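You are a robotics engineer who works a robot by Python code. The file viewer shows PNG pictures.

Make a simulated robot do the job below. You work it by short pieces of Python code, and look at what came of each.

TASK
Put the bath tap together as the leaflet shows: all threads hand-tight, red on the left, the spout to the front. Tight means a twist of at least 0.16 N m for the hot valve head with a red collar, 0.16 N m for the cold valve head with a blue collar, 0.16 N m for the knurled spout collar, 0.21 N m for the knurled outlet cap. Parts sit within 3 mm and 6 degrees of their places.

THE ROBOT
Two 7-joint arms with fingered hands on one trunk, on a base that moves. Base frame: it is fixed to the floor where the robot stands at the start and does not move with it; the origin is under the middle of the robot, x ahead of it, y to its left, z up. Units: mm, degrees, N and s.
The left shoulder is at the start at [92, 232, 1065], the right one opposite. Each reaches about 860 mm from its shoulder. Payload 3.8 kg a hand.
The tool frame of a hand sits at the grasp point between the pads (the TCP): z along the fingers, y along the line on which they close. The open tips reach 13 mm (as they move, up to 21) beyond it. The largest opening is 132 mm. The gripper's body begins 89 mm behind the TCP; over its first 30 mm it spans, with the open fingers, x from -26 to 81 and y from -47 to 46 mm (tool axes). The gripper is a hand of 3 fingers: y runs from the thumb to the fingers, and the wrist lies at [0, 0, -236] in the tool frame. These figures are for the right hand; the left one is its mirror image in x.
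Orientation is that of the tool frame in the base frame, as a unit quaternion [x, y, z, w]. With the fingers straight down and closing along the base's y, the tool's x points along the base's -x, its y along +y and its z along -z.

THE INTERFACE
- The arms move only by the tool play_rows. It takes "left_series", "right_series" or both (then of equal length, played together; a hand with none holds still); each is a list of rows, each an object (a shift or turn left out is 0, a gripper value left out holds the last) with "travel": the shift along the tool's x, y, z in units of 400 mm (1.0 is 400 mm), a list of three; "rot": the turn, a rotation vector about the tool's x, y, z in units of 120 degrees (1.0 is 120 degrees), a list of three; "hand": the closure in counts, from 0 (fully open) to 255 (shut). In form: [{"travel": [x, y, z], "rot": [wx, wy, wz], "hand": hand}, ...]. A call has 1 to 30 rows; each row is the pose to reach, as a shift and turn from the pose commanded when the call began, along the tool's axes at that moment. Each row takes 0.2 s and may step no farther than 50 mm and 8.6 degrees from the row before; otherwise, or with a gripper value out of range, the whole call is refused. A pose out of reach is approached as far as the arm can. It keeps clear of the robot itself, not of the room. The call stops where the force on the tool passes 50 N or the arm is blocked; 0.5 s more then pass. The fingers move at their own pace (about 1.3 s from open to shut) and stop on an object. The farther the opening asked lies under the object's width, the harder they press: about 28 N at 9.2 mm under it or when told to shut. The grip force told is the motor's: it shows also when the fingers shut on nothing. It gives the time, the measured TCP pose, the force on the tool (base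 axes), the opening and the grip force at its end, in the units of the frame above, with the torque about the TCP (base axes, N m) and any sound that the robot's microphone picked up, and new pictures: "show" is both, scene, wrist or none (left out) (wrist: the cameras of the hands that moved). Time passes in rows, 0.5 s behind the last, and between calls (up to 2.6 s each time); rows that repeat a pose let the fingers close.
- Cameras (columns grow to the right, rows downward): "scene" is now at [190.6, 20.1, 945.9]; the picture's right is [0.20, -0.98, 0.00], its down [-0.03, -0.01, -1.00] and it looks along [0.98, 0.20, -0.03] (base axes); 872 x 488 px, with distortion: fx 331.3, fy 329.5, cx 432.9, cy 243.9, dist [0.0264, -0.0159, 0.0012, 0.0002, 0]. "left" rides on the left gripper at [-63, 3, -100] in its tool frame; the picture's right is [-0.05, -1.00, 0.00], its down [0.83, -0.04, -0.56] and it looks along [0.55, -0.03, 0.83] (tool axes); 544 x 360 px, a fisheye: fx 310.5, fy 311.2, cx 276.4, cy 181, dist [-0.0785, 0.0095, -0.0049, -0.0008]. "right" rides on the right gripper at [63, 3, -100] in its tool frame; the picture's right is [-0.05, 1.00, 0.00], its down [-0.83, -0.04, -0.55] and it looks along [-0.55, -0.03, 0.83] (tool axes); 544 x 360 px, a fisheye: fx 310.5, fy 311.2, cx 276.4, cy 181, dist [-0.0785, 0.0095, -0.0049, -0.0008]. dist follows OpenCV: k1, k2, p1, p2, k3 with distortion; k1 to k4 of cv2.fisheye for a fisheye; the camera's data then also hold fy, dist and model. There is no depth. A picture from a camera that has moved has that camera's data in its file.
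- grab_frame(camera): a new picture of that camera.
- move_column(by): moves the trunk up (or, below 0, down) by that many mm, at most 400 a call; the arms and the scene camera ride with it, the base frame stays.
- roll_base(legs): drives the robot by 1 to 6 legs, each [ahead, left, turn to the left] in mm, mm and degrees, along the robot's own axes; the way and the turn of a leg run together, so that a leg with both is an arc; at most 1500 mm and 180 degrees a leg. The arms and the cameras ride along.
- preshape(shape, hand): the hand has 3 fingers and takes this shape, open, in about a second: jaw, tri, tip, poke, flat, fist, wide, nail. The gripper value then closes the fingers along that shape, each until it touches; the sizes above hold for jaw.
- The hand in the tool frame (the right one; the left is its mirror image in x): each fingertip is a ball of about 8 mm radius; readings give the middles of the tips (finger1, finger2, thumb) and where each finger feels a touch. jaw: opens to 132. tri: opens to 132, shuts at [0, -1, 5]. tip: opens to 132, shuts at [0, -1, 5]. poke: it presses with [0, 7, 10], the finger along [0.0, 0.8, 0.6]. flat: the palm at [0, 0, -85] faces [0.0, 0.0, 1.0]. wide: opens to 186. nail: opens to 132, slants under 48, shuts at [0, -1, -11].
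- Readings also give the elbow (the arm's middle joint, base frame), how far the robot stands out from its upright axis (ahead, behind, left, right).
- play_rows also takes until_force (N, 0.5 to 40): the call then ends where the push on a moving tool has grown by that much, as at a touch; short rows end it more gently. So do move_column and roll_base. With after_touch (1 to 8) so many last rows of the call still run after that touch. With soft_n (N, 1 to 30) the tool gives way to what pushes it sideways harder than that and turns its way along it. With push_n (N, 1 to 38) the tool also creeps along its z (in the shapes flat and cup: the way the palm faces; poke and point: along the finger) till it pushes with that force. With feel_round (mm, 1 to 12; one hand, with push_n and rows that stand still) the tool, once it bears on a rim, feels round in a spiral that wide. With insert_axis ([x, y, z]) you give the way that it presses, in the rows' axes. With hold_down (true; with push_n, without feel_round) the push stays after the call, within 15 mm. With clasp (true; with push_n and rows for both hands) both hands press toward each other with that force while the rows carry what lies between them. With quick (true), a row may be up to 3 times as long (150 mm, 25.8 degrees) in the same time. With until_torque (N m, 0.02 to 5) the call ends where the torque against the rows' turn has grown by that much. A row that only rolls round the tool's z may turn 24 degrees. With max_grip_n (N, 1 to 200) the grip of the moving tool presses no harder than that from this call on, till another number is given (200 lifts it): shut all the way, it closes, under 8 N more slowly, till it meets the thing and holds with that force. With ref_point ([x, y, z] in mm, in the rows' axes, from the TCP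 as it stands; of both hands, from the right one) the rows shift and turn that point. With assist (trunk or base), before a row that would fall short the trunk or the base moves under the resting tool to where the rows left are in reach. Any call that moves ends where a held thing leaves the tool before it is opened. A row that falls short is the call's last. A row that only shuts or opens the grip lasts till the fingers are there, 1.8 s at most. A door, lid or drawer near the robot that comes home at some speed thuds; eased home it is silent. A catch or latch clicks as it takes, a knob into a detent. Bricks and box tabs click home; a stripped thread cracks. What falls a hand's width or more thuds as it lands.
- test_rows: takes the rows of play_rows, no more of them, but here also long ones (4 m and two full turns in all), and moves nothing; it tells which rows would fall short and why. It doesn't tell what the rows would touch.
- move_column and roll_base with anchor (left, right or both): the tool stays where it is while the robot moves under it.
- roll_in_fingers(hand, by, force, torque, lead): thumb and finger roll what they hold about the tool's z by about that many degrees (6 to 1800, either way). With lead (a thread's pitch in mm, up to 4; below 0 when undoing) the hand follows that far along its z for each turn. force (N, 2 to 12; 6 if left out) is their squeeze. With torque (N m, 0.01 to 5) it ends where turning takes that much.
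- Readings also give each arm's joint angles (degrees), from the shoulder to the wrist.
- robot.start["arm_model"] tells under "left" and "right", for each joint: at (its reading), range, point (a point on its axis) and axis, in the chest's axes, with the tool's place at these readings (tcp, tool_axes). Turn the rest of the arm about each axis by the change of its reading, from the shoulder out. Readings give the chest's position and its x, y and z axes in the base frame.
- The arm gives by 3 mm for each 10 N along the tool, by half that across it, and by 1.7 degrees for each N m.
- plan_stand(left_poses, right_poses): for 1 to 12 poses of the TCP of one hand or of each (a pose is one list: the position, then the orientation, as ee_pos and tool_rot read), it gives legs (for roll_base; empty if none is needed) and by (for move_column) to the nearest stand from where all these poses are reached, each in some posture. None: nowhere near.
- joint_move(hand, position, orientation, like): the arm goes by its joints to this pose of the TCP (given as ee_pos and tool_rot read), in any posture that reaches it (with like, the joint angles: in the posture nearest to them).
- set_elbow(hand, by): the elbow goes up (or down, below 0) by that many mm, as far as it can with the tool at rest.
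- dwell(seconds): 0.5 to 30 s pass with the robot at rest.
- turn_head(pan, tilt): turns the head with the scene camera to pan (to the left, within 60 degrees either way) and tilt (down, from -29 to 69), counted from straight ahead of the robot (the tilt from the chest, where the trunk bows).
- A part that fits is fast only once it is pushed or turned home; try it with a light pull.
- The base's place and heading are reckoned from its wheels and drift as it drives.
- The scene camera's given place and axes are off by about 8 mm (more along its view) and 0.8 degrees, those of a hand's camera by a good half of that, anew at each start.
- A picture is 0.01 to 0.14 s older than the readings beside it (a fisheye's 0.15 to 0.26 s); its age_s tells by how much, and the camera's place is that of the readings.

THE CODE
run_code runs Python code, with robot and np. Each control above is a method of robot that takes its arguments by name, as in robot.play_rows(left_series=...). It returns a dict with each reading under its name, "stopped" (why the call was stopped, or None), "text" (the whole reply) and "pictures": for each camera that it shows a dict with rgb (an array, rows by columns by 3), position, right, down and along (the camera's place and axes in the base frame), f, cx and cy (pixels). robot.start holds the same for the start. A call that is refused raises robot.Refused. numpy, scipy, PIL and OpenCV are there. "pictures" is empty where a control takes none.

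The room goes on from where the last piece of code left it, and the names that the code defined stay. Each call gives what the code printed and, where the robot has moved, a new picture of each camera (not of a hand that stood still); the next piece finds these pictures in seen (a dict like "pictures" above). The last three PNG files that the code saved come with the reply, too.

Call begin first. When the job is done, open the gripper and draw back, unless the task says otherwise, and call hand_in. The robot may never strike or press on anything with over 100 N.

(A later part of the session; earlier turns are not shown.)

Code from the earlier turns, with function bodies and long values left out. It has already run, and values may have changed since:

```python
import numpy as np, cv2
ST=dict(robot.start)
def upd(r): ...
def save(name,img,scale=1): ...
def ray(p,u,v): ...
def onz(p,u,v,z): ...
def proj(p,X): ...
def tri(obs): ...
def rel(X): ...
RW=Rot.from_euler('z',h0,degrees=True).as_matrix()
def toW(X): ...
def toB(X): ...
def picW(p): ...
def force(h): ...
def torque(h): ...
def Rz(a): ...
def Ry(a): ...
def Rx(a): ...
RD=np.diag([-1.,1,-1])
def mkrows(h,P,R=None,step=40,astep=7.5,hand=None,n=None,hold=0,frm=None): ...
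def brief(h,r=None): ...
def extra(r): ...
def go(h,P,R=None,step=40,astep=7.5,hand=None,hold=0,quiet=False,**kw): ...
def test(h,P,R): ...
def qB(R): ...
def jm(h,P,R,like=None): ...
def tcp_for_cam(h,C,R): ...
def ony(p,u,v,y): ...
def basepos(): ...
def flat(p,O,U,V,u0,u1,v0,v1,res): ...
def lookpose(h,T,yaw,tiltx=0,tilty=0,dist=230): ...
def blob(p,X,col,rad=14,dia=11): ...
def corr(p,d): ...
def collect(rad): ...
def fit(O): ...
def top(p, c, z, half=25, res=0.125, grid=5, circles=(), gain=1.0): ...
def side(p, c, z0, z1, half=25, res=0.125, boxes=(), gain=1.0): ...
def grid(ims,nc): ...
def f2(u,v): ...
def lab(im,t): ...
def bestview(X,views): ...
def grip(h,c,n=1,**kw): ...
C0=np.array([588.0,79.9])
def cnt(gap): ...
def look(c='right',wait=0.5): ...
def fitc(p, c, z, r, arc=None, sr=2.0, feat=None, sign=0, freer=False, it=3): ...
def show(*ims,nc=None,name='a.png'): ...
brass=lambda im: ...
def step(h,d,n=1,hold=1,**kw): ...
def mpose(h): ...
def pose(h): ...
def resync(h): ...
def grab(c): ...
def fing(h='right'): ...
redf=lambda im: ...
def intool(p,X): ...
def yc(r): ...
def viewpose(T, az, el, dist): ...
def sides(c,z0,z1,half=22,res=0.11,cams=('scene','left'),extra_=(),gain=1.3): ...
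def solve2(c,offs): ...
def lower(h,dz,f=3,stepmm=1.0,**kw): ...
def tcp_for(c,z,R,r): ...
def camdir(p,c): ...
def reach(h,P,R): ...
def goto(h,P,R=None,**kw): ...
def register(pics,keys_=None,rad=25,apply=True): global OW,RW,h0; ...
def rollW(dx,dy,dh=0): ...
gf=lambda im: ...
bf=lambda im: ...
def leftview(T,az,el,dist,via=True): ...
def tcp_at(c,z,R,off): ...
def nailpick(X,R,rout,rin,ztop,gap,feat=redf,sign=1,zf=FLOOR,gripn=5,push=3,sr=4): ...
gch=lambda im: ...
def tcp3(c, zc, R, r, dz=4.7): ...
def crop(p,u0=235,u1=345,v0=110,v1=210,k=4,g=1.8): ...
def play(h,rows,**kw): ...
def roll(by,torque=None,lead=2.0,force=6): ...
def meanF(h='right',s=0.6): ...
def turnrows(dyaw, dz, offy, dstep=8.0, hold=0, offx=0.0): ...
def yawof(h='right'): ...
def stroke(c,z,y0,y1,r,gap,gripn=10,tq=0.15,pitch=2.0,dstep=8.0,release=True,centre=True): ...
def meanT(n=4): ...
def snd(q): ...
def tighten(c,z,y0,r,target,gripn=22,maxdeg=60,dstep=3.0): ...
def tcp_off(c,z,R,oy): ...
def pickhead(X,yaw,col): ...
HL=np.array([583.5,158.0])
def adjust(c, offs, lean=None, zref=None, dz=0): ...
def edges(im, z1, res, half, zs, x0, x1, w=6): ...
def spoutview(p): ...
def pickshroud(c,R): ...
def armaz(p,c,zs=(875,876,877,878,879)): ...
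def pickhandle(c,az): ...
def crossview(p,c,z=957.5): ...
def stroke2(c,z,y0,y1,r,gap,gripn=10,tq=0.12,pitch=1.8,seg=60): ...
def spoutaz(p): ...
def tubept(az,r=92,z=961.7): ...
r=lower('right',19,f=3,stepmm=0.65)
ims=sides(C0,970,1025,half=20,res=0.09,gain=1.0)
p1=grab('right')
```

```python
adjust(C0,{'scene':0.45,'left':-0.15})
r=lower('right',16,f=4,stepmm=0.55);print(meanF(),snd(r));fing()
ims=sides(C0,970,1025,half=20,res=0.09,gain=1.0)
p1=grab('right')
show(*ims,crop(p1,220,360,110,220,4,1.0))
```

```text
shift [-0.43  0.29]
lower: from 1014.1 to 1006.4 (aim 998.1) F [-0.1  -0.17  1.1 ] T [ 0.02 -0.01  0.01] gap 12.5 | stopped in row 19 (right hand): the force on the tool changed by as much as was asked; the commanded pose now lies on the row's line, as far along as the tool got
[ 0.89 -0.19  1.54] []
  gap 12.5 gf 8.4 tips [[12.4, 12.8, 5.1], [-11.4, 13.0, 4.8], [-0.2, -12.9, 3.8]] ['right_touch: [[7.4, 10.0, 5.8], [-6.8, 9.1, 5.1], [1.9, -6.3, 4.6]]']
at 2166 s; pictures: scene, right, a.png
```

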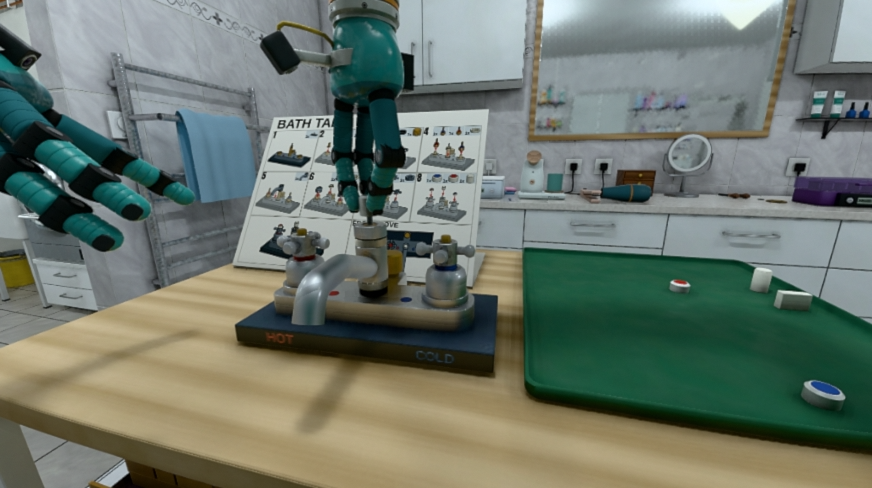

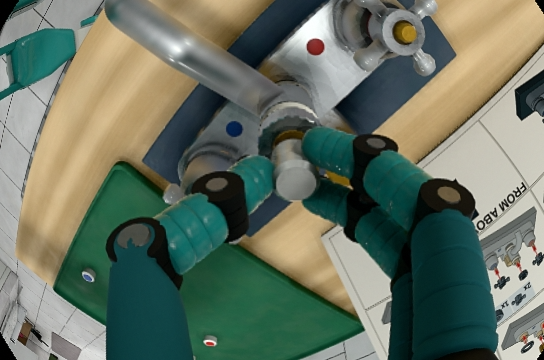

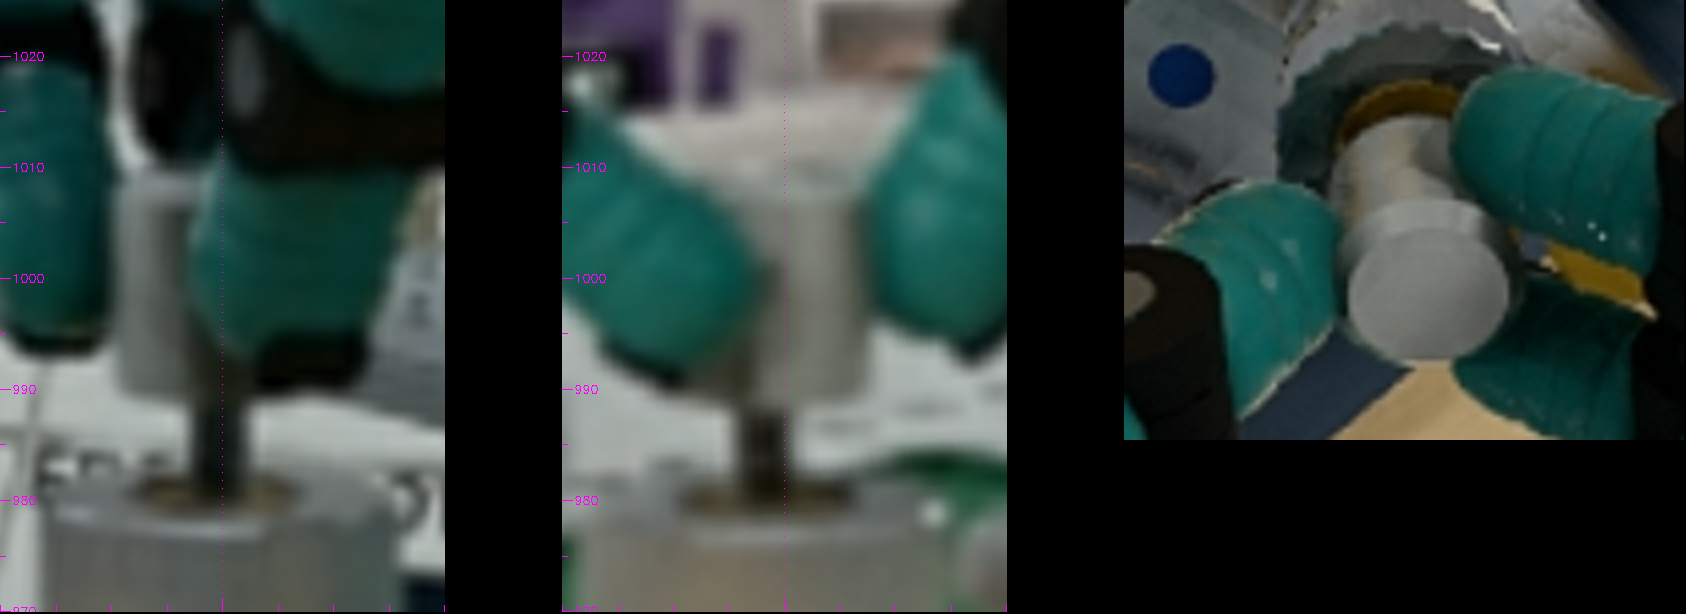

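```python
resync('right')
grip('right',255,2,max_grip_n=22)
for f in (5,8,12):
    r=play('right',[{}]*8,push_n=f);print(f,mpose('right')[0],RW.T@np.array(ST['right_mean force']),snd(r),r['stopped']);fing()
ims=sides(C0,970,1025,half=20,res=0.09,gain=1.0)
p1=grab('right')
show(*ims,crop(p1,220,360,110,220,4,1.0))
```

```text
5 [ 584.82   79.19 1005.8 ] [ 0.66 -1.12  4.44] [] None
  gap 12.5 gf 21.6 tips [[12.6, 13.0, 3.5], [-12.4, 12.0, 3.8], [0.2, -12.6, 2.9]] ['right_touch: [[6.8, 8.7, 3.7], [-7.3, 8.9, 4.1], [1.0, -6.8, 4.0]]']
8 [ 584.73   79.24 1005.5 ] [ 0.9  -1.24  7.12] [] None
  gap 12.5 gf 22.2 tips [[12.6, 13.0, 3.5], [-12.4, 12.0, 3.8], [0.2, -12.6, 2.9]] ['right_touch: [[6.9, 8.8, 4.4], [-6.9, 8.9, 3.4], [0.5, -6.9, 4.5]]']
12 [ 585.21   79.08 1005.3 ] [ 1.44 -1.67 11.44] ['heard: snap'] None
  gap 12.7 gf 21.7 tips [[12.6, 13.0, 3.5], [-12.4, 12.0, 3.8], [0.6, -12.1, 1.5]] ['right_touch: [[7.9, 9.6, 3.6], [-6.8, 9.4, 3.5], [1.3, -5.8, 4.5]]', 'heard: snap']
at 2172 s; pictures: scene, a.png
```

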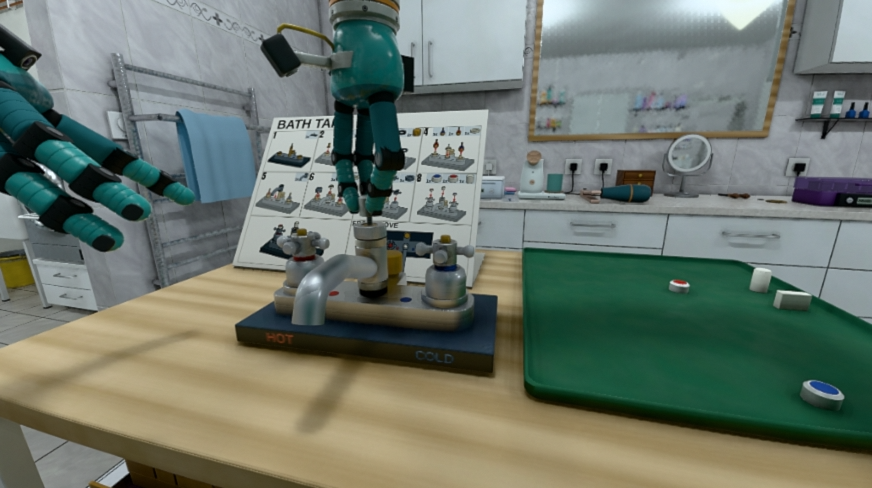

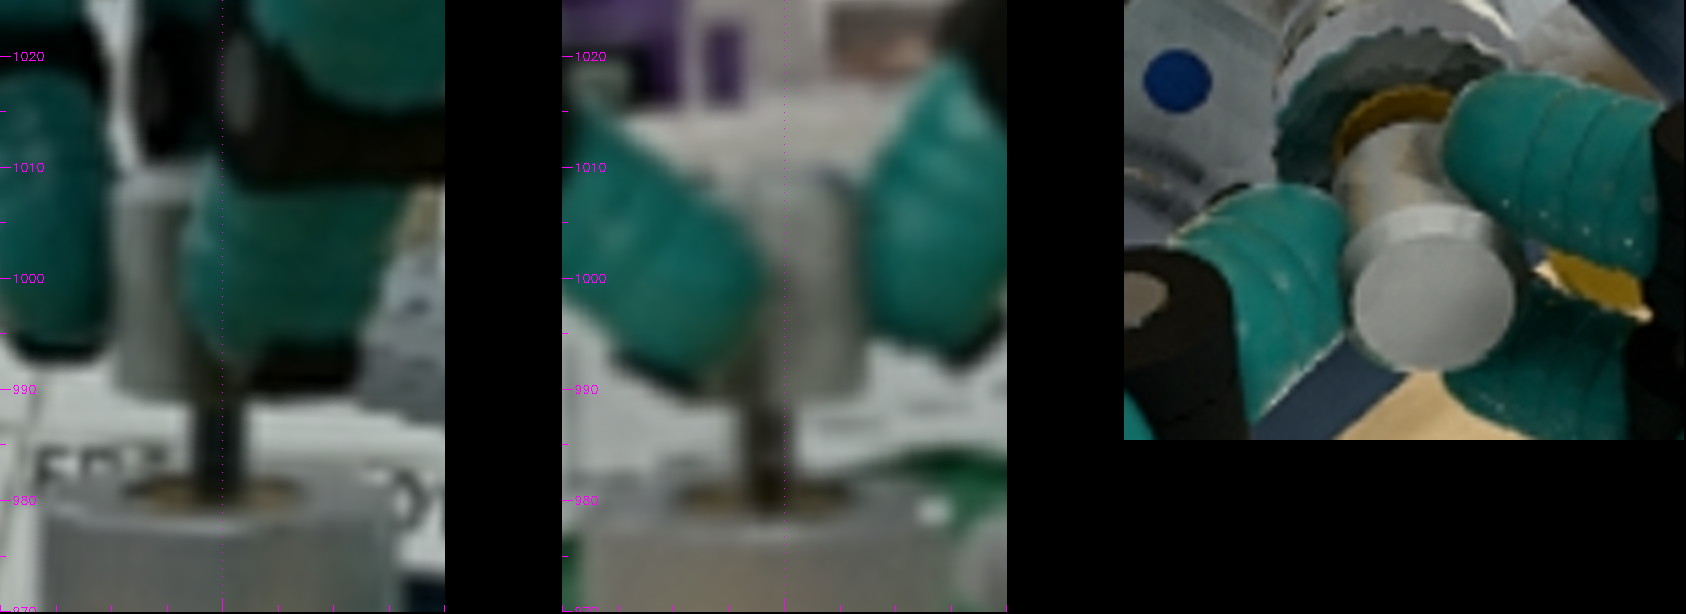

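```python
def pulltest(maxF=2.0):
    resync('right')
    for i in range(14):
        F=meanF();print(' ',F,'z %.1f'%mpose('right')[0][2],end=';')
        if F[2]<-maxF: break
        r=step('right',[0,0,1.0 if F[2]>4 else 0.4],n=1)
        if snd(r): print(snd(r))
    print();step('right',[0,0,-0.6])
pulltest()
r=grip('right',cnt(32),2);print(snd(r))
resync('right');P,R=pose('right')
go('right',[P[0],P[1],1045],step=6,until_force=5,quiet=True)
ims=sides(C0,960,1025,half=22,res=0.11,gain=1.0)
show(*ims)
```

```text
[ 1.03 -1.38 11.23] z 1005.4;  [ 1.03 -1.68  9.07] z 1005.5;  [ 0.29 -1.17  6.92] z 1005.7;  [-1.08 -1.3   5.32] z 1005.8;  [0.46 0.62 5.44] z 1005.9;  [-0.03 -0.69  3.91] z 1006.2;  [-2.19  1.2   1.95] z 1006.3;  [-0.6   0.37  1.96] z 1006.2;  [-0.21  0.52  2.74] z 1006.2;  [-0.24  0.44  2.47] z 1006.2;  [-1.41 -1.97  3.01] z 1006.2;  [-0.49 -0.73 -0.04] z 1006.4;  [-0.3  -0.23  0.35] z 1006.4;  [-0.19 -0.34 -2.09] z 1006.8;
[]
at 2192 s; pictures: scene, right, a.png
```

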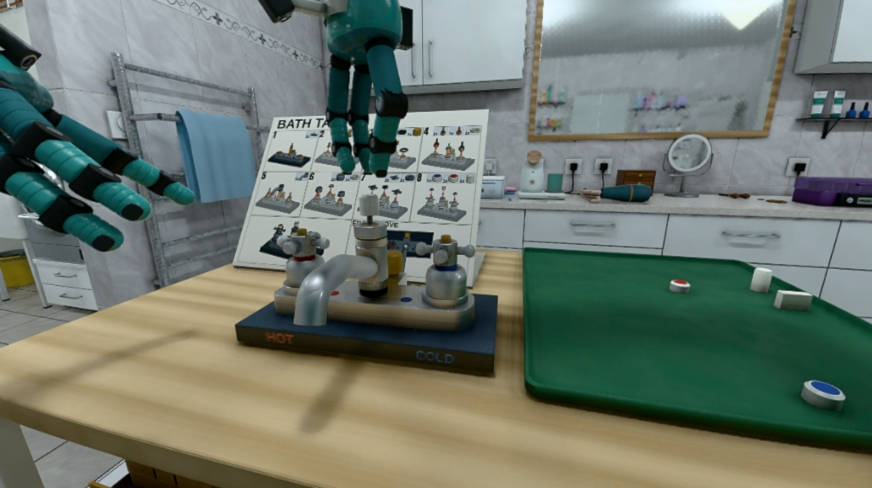

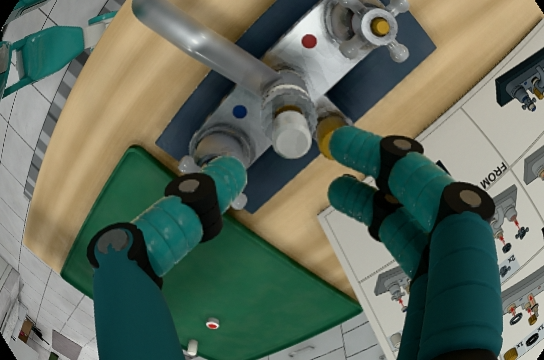

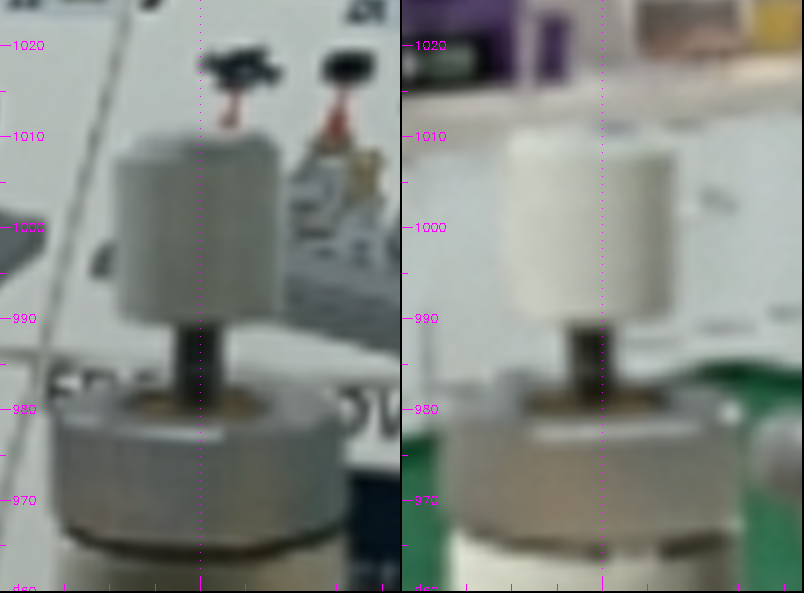

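```python
X=np.array([790.7,-285.5]);R=Rz(-60)@RD
goto('right',[660,-80,1045],R,step=25)
goto('right',[X[0],X[1],960],R,step=28)
leftview([HL[0],HL[1],970],130,12,275)
grip('right',cnt(34),1,max_grip_n=8)
goto('right',[X[0],X[1],905],R,step=12)
p=look();ps=grab('scene')
rf=lambda im:im[...,0]-im[...,1]
c,rr,e=fitc(p,X,876,7.5,sr=4,feat=rf,sign=-1);c,rr,e=fitc(p,c,876,rr,sr=1.5,feat=rf,sign=-1,freer=True);print(c,rr,e)
RBp=c.copy()
show(top(p,c,876,half=25,res=0.11,circles=(7.5,11),gain=1.0),side(ps,c,855,890,half=25,res=0.1))
```

```text
!! off by [-0.61 -2.33 -6.9 ]
  >> right joints allow a turn about the tool's z of: [110.0, -230.0] | stops so far: 1
goto right [ 659.14  -80.59 1045.57] err [-0.86 -0.59  0.57] ang 0.26 None
[ 790.67 -286.52] 7.731202842640713 0.009531569711505948
at 2208 s; pictures: scene, right, left, a.png
```

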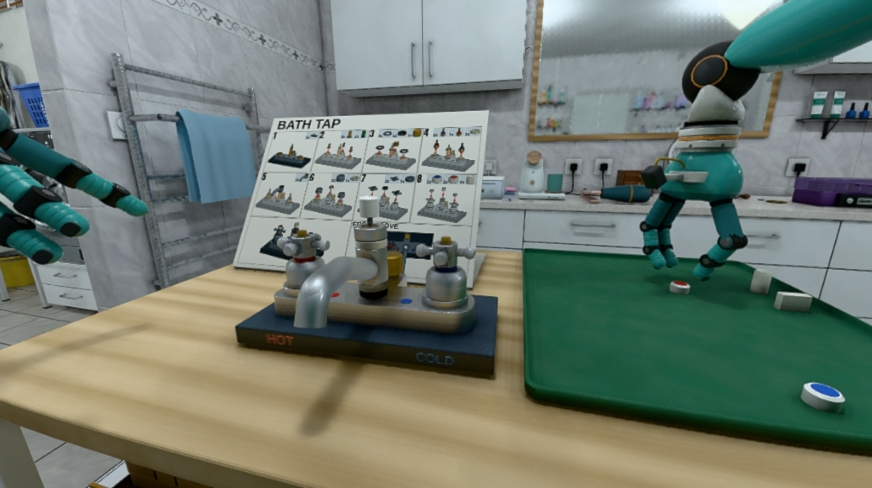

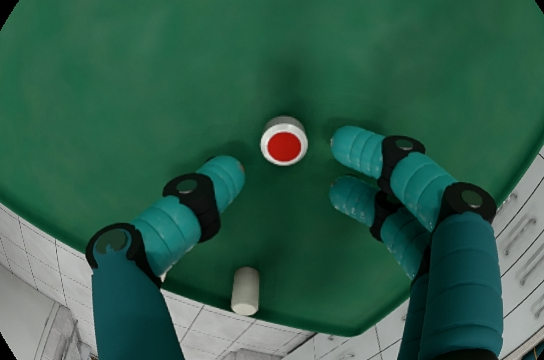

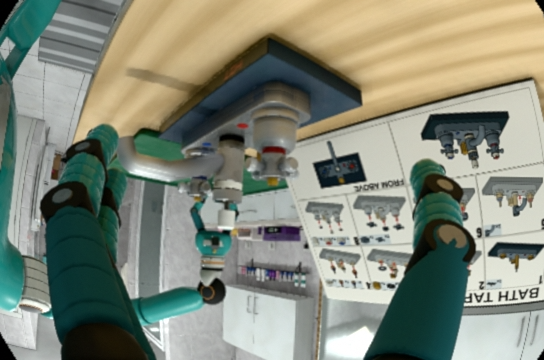

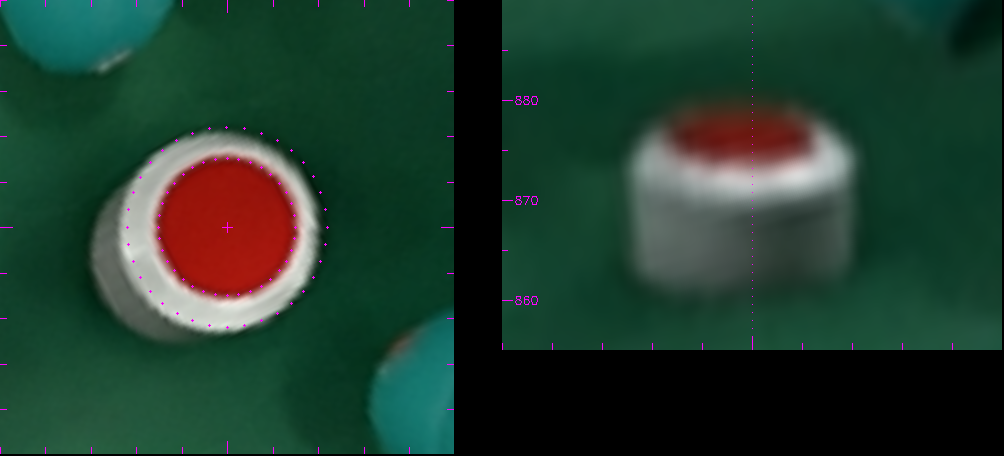

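```python
def pickbtn(X,R,f):
    grip('right',cnt(31))
    goto('right',tcp_for(X,894,R,11),R,step=5)
    p=look();c,rr,e=fitc(p,X,876,7.7,sr=2.5,feat=f,sign=-1);print(c,e);assert e<0.15
    goto('right',tcp_for(c,885,R,11),R,step=3)
    r=lower('right',9,f=2.5,stepmm=0.6)
    r=play('right',[{}]*4,push_n=2.5);fing()
    r=grip('right',255,3,max_grip_n=7,push_n=2.5);brief('right',r);fing()
    step('right',[0,0,8],n=4);fing()
    p1=look();ps=grab('scene');zt=p1['tcp'][2]-2.8
    c1,rr,e=fitc(p1,p1['tcp']+p1['R']@[0,1.5,0],zt,7.7,sr=3,feat=f,sign=-1,freer=True);off=intool(p1,[c1[0],c1[1],zt]);print(off,rr,e)
    show(crop(p1,220,360,110,220,4,1.0),side(ps,c,855,905,half=35,res=0.12))
    return off
offB=pickbtn(RBp,Rz(-87.4)@RD,rf)
```

```text
[ 790.26 -286.25] 0.10057473736082584
lower: from 884.8 to 880.4 (aim 875.8) F [ 0.53 -0.08  0.4 ] T [-0.01 -0.02 -0.02] gap 31.1 | stopped in row 13 (right hand): the force on the tool changed by as much as was asked; the commanded pose now lies on the row's line, as far along as the tool got
  gap 31.3 gf 0.0 tips [[12.0, 22.8, 4.9], [-12.2, 23.3, 4.6], [0.5, -23.4, 3.1]] ['right_touch: [[10.6, 23.4, 14.4], -, [-0.4, -27.3, 14.1]]']
right p [ 787.66 -286.07  879.7 ] z [-0.01  0.   -1.  ] y [ 1.    0.05 -0.01] F [-0.12  0.19  1.  ] T [0.02 0.02 0.02] gap 14.8 gf 6.7 stop None
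  gap 14.8 gf 6.7 tips [[11.3, 16.2, 4.5], [-12.2, 15.0, 4.8], [0.4, -16.8, 4.9]] ['right_touch: [[9.2, 13.1, 11.0], [-7.4, 10.2, 4.6], [-0.2, -12.9, 9.2]]']
  gap 16.0 gf 7.7 tips [[11.3, 16.2, 4.5], [-12.2, 15.0, 4.8], [-0.2, -13.5, 3.6]] ['right_touch: [[7.9, 12.6, 4.6], [-8.2, 11.2, 5.7], [0.8, -7.8, 4.2]]']
[-0.72  3.3   2.78] 7.822495058930486 0.050060663285948645
at 2221 s; pictures: scene, right, a.png
```

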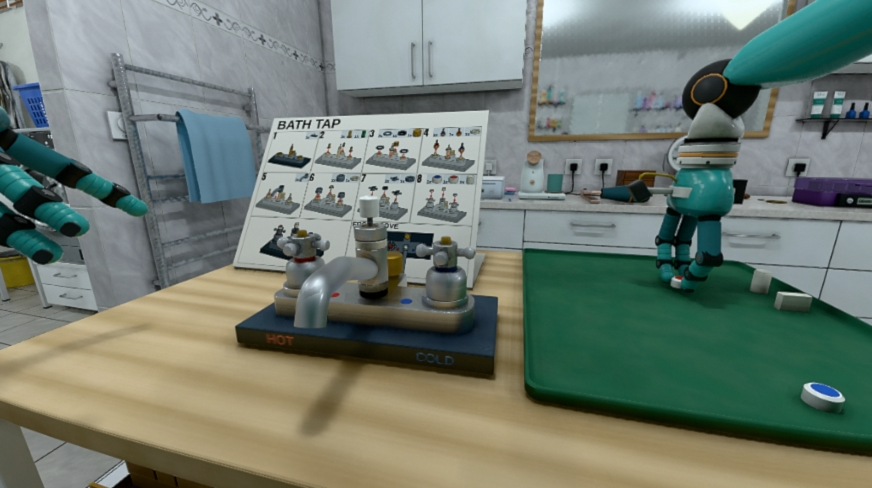

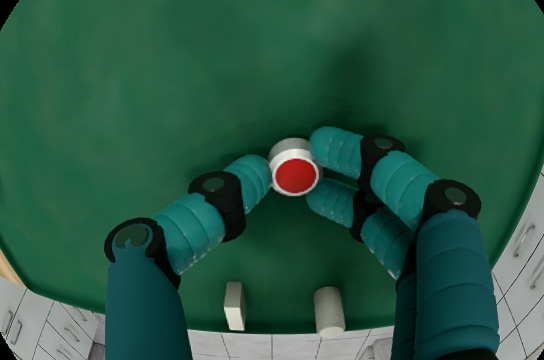

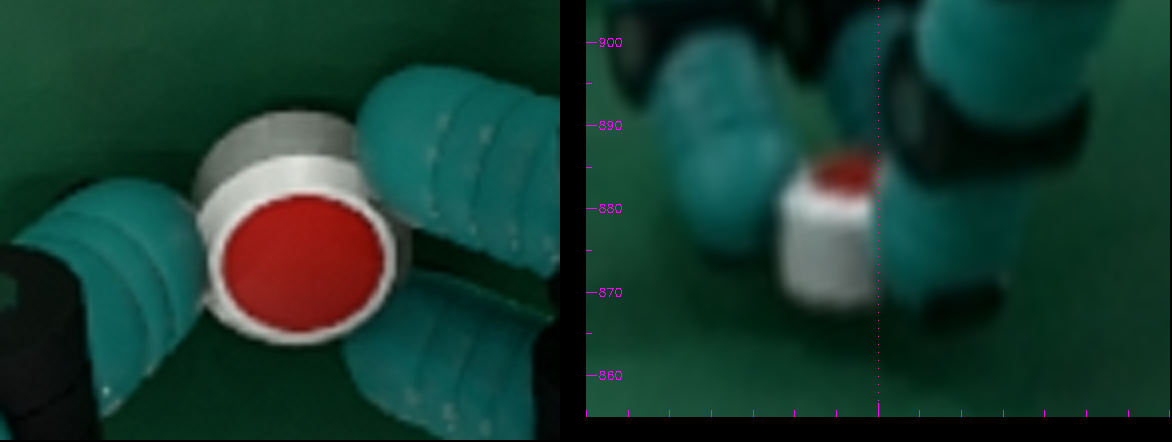

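```python
P,R=pose('right')
go('right',P+[0,0,40],step=6,quiet=True);fing()
pa=look()
assert ST['right_finger_gap']>13
goto('right',[P[0]-40,P[1]+20,1055],R,step=14);fing()
goto('right',[640,-80,1055],R,step=18)
goto('right',tcp_at(HL,1055,R,offB),R,step=16);fing()
goto('right',tcp_at(HL,1010,R,offB),R,step=7)
goto('right',tcp_at(HL,996,R,offB),R,step=3)
ims=sides(HL,955,1005,half=24,res=0.09,gain=1.0)
p1=grab('right')
show(*ims,crop(pa,220,360,110,220,4,1.0),crop(p1,220,360,110,220,4,1.0),nc=2)
```

```text
gap 16.0 gf 7.2 tips [[11.3, 16.2, 4.5], [-12.2, 15.0, 4.8], [-0.2, -13.5, 3.6]] ['right_touch: [[7.2, 12.6, 5.0], [-7.9, 10.5, 4.9], [0.9, -7.7, 3.9]]']
  gap 15.7 gf 7.1 tips [[11.3, 16.2, 4.5], [-12.4, 15.3, 4.6], [0.1, -15.2, 3.9]] ['right_touch: [[7.6, 11.0, 5.0], [-8.0, 10.1, 4.3], [0.6, -7.0, 4.3]]']
  gap 13.4 gf 7.0 tips [[11.8, 16.4, 5.2], [-11.5, 14.8, 4.4], [-0.2, -14.5, 4.6]] ['right_touch: [[7.6, 10.7, 5.2], [-8.0, 10.1, 4.6], [0.0, -8.5, 4.9]]']
at 2241 s; pictures: scene, right, a.png
```

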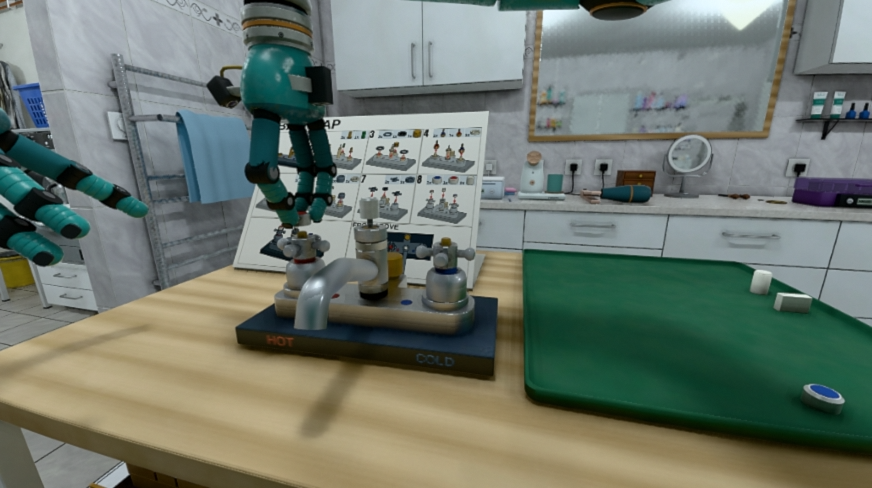

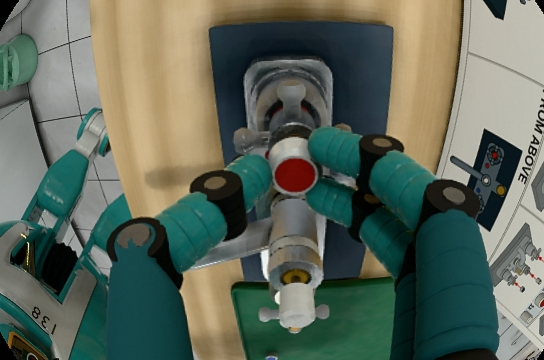

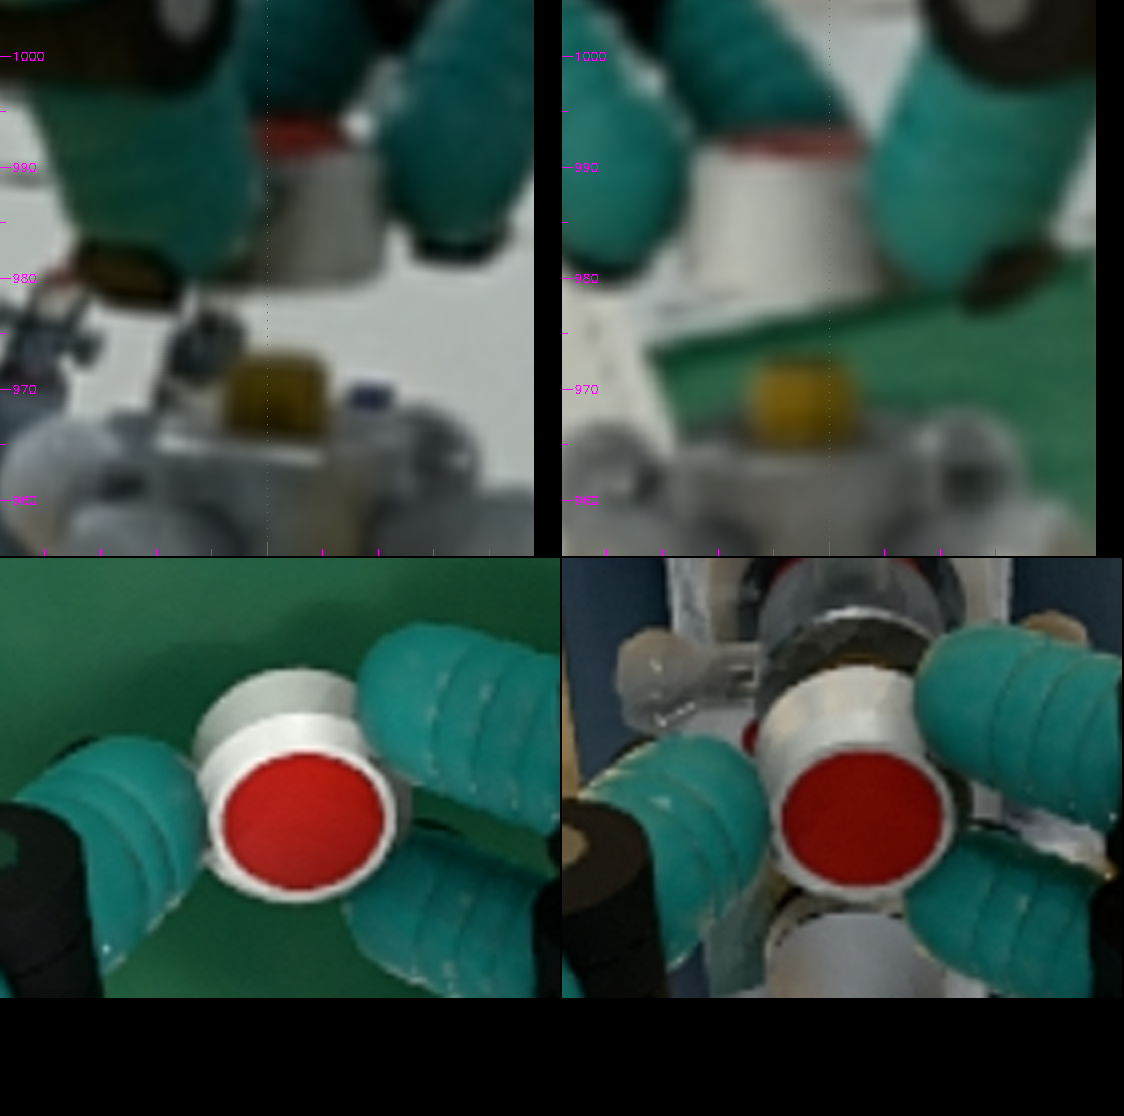

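```python
adjust(HL,{'scene':-1.0,'left':0.7},dz=-5);fing()
ims=sides(HL,955,1000,half=22,res=0.08,gain=1.0)
p1=grab('right')
show(*ims,crop(p1,220,360,110,220,4,1.0))
```

```text
shift [ 1.22 -0.34]
  gap 13.4 gf 6.9 tips [[11.8, 16.4, 5.2], [-11.5, 14.8, 4.4], [-0.2, -14.5, 4.6]] ['right_touch: [[6.6, 11.5, 5.0], [-8.0, 10.1, 5.0], [1.1, -8.1, 5.2]]']
at 2242 s; pictures: scene, right, a.png
```

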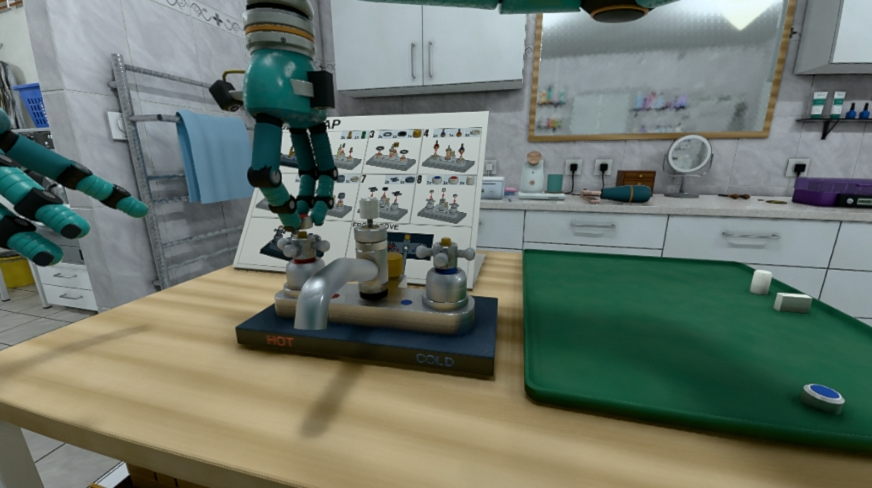

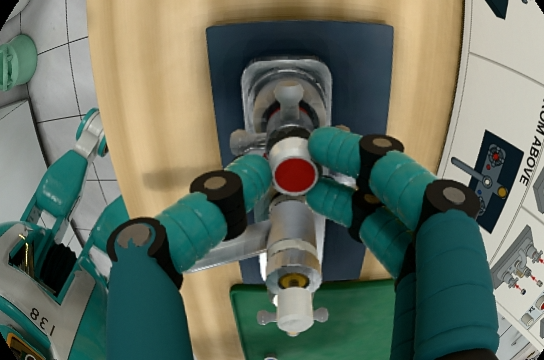

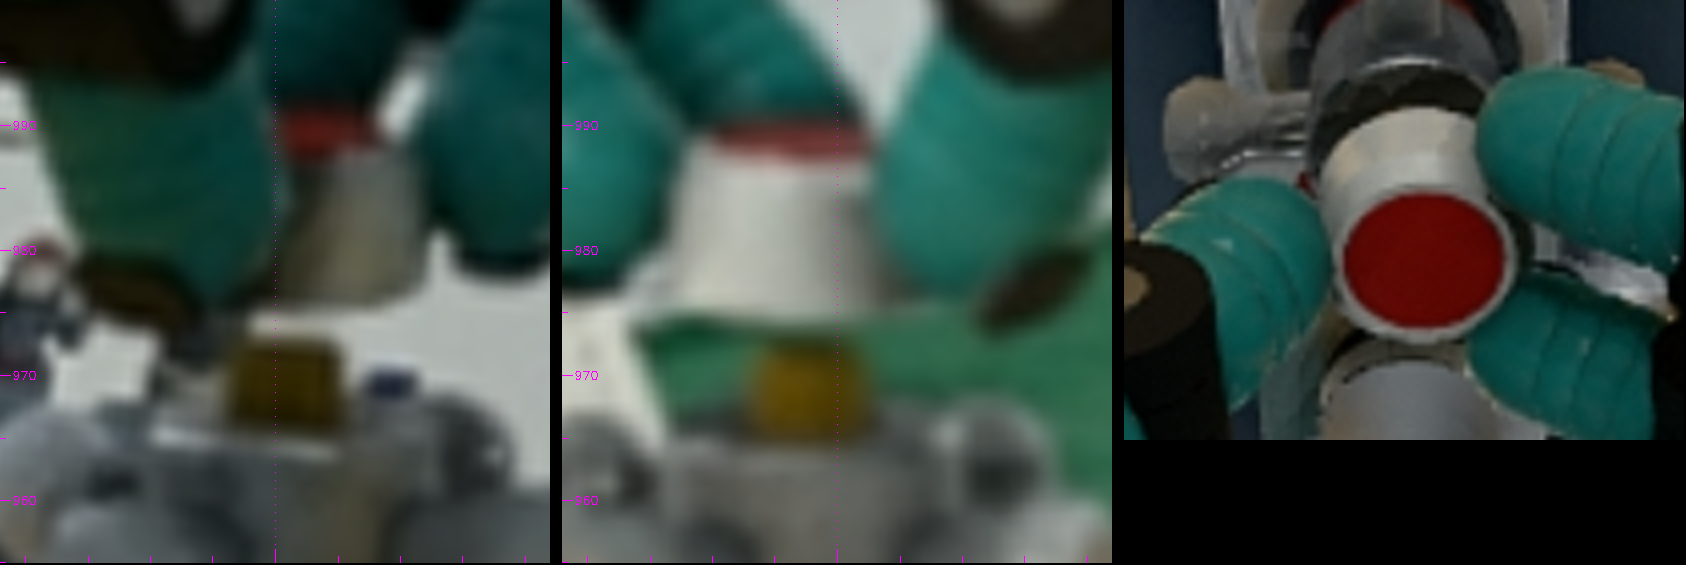

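```python
adjust(HL,{'scene':0.3,'left':-0.3})
r=lower('right',13,f=3,stepmm=0.5);print(meanF(),snd(r));fing()
ims=sides(HL,955,1000,half=22,res=0.08,gain=1.0)
p1=grab('right')
show(*ims,crop(p1,220,360,110,220,4,1.0))
```

```text
shift [-0.44  0.05]
lower: from 990.9 to 981.8 (aim 977.9) F [0.24 0.21 1.2 ] T [ 0.    0.02 -0.01] gap 13.6 | stopped in row 25 (right hand): the force on the tool changed by as much as was asked; the commanded pose now lies on the row's line, as far along as the tool got
[0.2  0.11 1.64] []
  gap 13.6 gf 6.7 tips [[11.8, 16.4, 5.2], [-11.5, 14.8, 4.4], [-0.2, -14.5, 4.6]] ['right_touch: [[6.7, 12.2, 4.8], [-8.3, 10.0, 5.0], [1.1, -8.5, 4.1]]']
at 2249 s; pictures: scene, right, a.png
```

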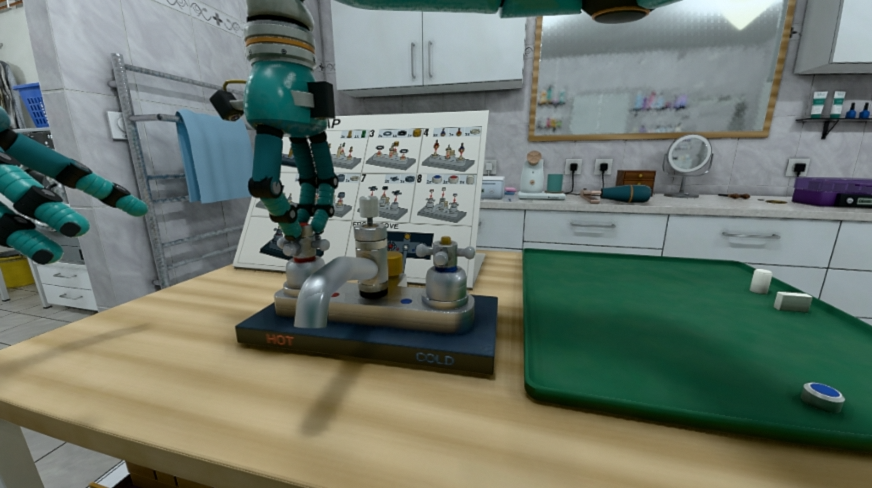

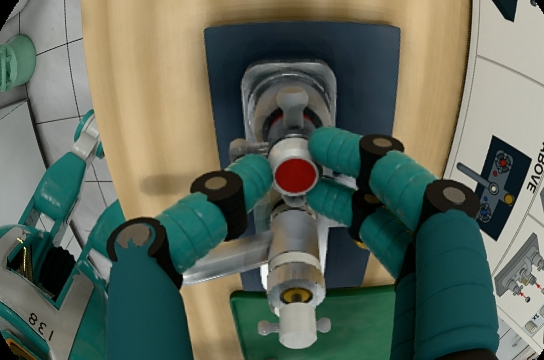

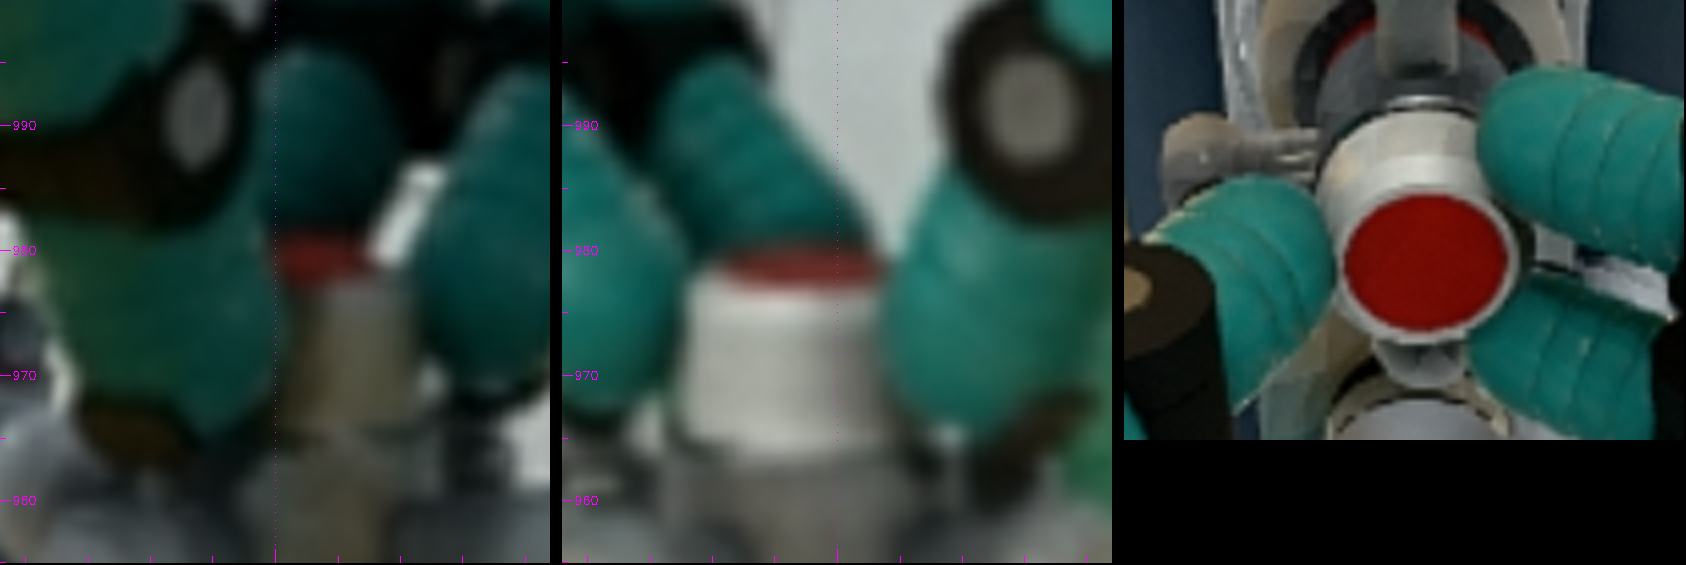

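```python
def presshome(fs=(5,8,12,15)):
    resync('right')
    r=play('right',[{}]*4,push_n=3)
    r=grip('right',255,2,max_grip_n=20,push_n=3);fing()
    for f in fs:
        r=play('right',[{}]*8,push_n=f);print(f,mpose('right')[0],RW.T@np.array(ST['right_mean force']),snd(r),r['stopped']);fing()
        if snd(r): break
presshome()
ims=sides(HL,955,1000,half=22,res=0.08,gain=1.0)
p1=grab('right')
show(*ims,crop(p1,220,360,110,220,4,1.0))
```

```text
gap 14.7 gf 19.9 tips [[11.5, 15.3, 4.5], [-11.9, 14.5, 4.3], [0.1, -12.5, 3.2]] ['right_touch: [[7.9, 11.2, 4.7], [-7.4, 10.6, 4.0], [0.0, -7.5, 4.0]]']
5 [583.09 158.18 980.3 ] [-0.03 -0.2   4.26] [] None
  gap 14.7 gf 20.2 tips [[11.5, 15.3, 4.5], [-11.9, 14.5, 4.3], [0.1, -12.5, 3.2]] ['right_touch: [[7.5, 10.3, 5.0], [-7.4, 10.1, 5.3], [-0.4, -7.2, 3.6]]']
8 [583.09 158.18 980.1 ] [ 0.33 -0.37  7.9 ] [] None
  gap 14.8 gf 19.7 tips [[11.5, 15.3, 4.5], [-11.9, 14.5, 4.3], [0.1, -12.5, 3.2]] ['right_touch: [[7.6, 11.5, 4.8], [-8.2, 10.5, 5.7], [-0.5, -8.7, 4.0]]']
12 [581.68 157.95 979.8 ] [ 0.64 -0.99 11.42] [] None
  gap 14.8 gf 20.5 tips [[12.7, 14.9, 3.9], [-12.2, 12.8, 4.3], [0.1, -12.5, 3.2]] ['right_touch: [[8.3, 10.8, 5.1], [-8.2, 10.5, 6.2], [1.2, -7.9, 3.3]]']
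15 [581.65 158.09 979.5 ] [ 0.79 -1.35 14.41] [] None
  gap 15.2 gf 19.8 tips [[12.7, 14.9, 3.9], [-12.2, 13.9, 2.9], [0.1, -12.5, 3.2]] ['right_touch: [[7.5, 10.7, 4.9], [-8.0, 10.4, 7.2], [0.5, -8.3, 4.1]]']
at 2259 s; pictures: scene, a.png
```

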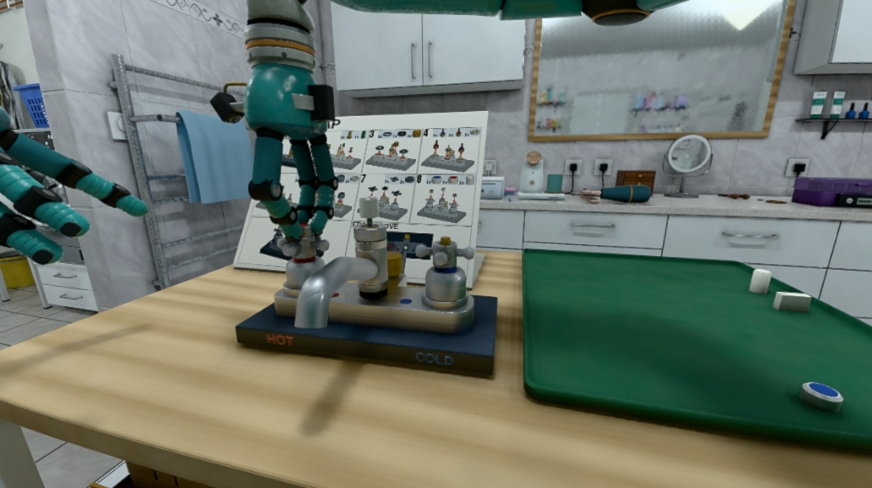

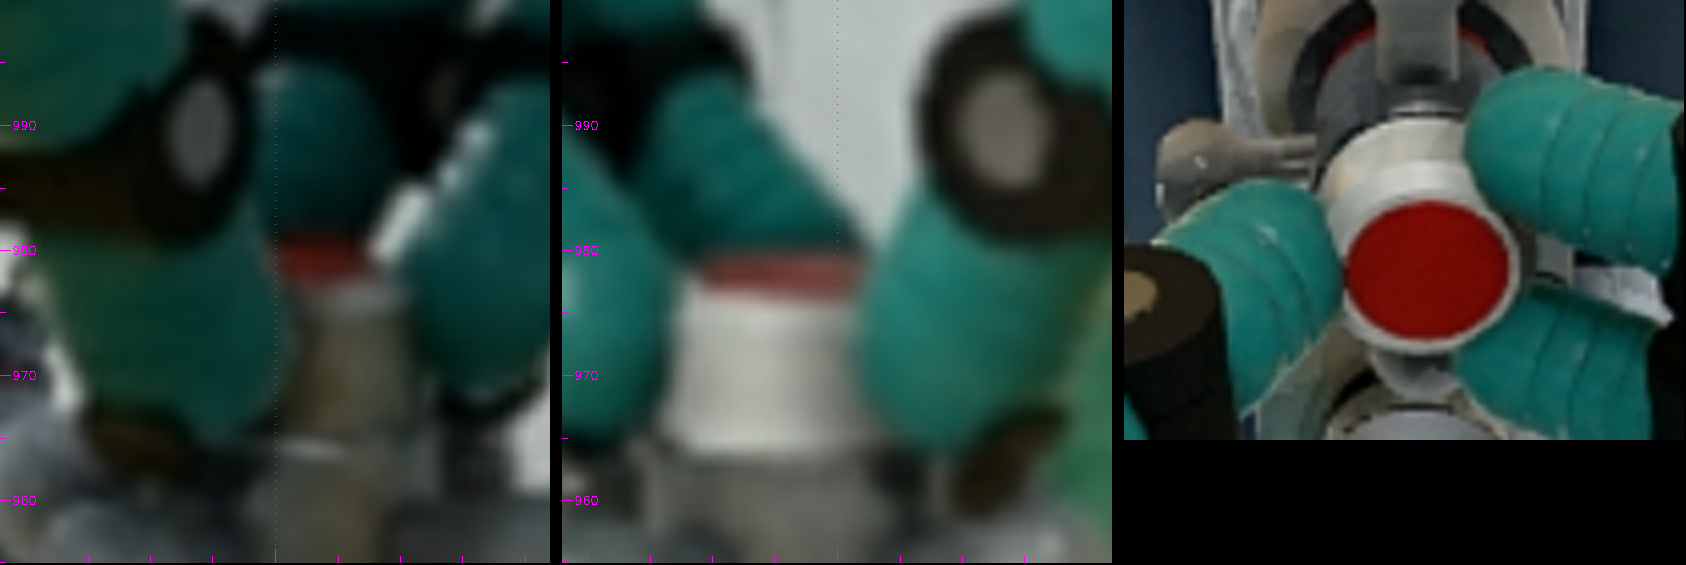

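```python
resync('right')
step('right',[0,0,3.2],n=3)
for i in range(8):
    F=meanF();print(F,'z %.1f'%mpose('right')[0][2])
    if F[2]<-2 or mpose('right')[0][2]>982.8: break
    r=step('right',[0,0,0.7],n=1)
fing()
ims=sides(HL,955,1000,half=22,res=0.08,gain=1.0)
show(*ims)
```

```text
[ 1.04 -0.96 10.34] z 979.6
[ 0.79 -2.19  8.65] z 979.7
[ 0.28 -0.69  7.07] z 979.8
[ 0.41 -0.63  7.37] z 979.8
[ 0.28 -0.04  5.61] z 980.0
[ 0.15 -0.19  5.85] z 980.0
[0.11 0.25 4.11] z 980.1
[ 0.32 -0.18  2.13] z 980.3
  gap 14.8 gf 19.6 tips [[12.7, 14.9, 3.9], [-11.2, 13.9, 3.8], [0.1, -12.5, 3.2]] ['right_touch: [[8.0, 10.7, 3.2], [-8.3, 10.1, 5.2], [0.1, -8.1, 3.6]]']
at 2269 s; pictures: scene, a.png
```

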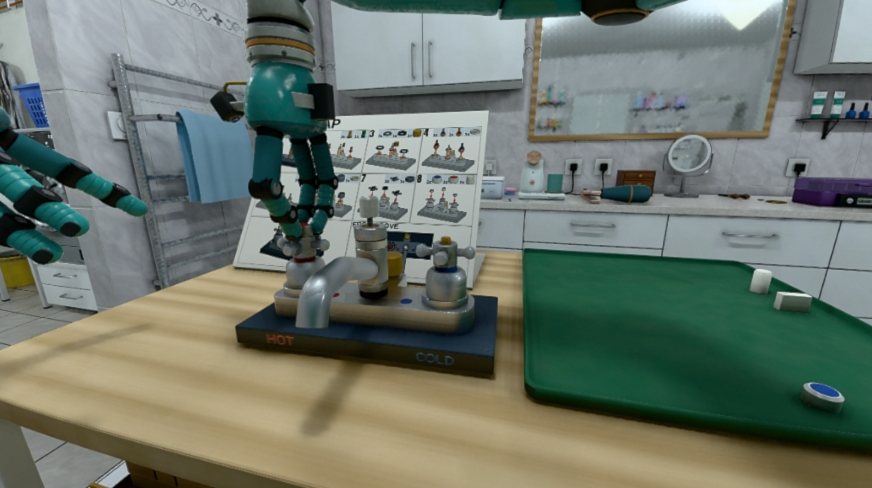

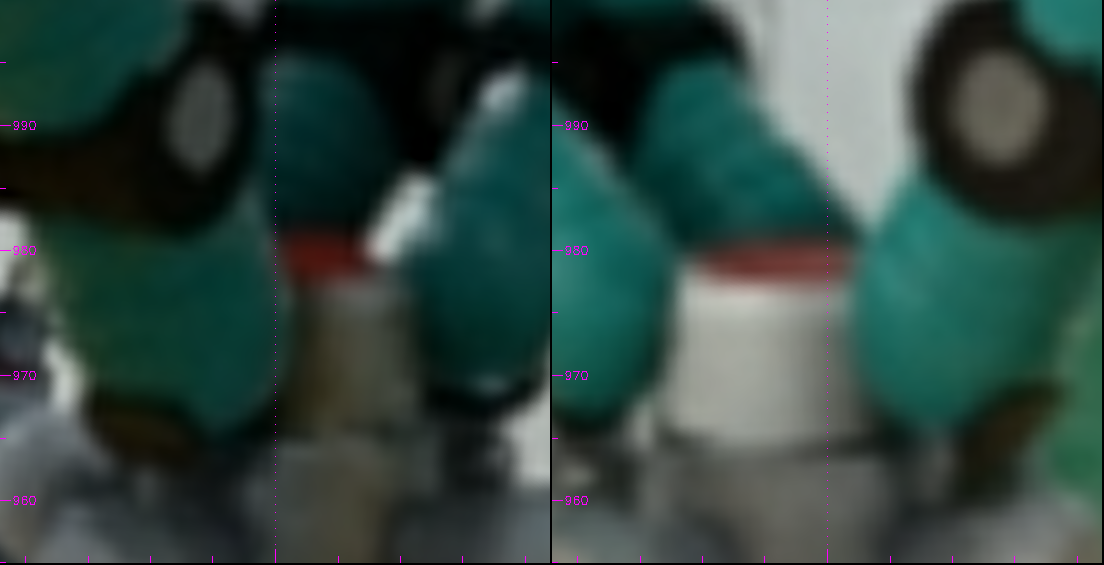

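```python
for i in range(6):
    F=meanF();print(F,'z %.1f'%mpose('right')[0][2])
    if F[2]<-2 or mpose('right')[0][2]>982.4: break
    r=step('right',[0,0,0.6],n=1)
fing()
ims=sides(HL,955,1000,half=22,res=0.08,gain=1.0)
show(*ims)
```

```text
[-1.15 -0.41  2.95] z 980.3
[-0.36 -0.09  0.65] z 980.4
[-0.6   1.    0.38] z 981.8
[-0.11  0.59 -0.05] z 981.0
[-0.23  0.41 -0.67] z 981.8
[0.22 0.15 0.02] z 984.2
  gap 14.3 gf 19.5 tips [[12.0, 14.1, 4.2], [-11.5, 13.6, 4.0], [-0.1, -13.2, 3.5]] ['right_touch: [[8.0, 10.4, 3.8], [-8.0, 9.8, 4.4], [-0.1, -8.1, 4.0]]']
at 2276 s; pictures: scene, right, a.png
```

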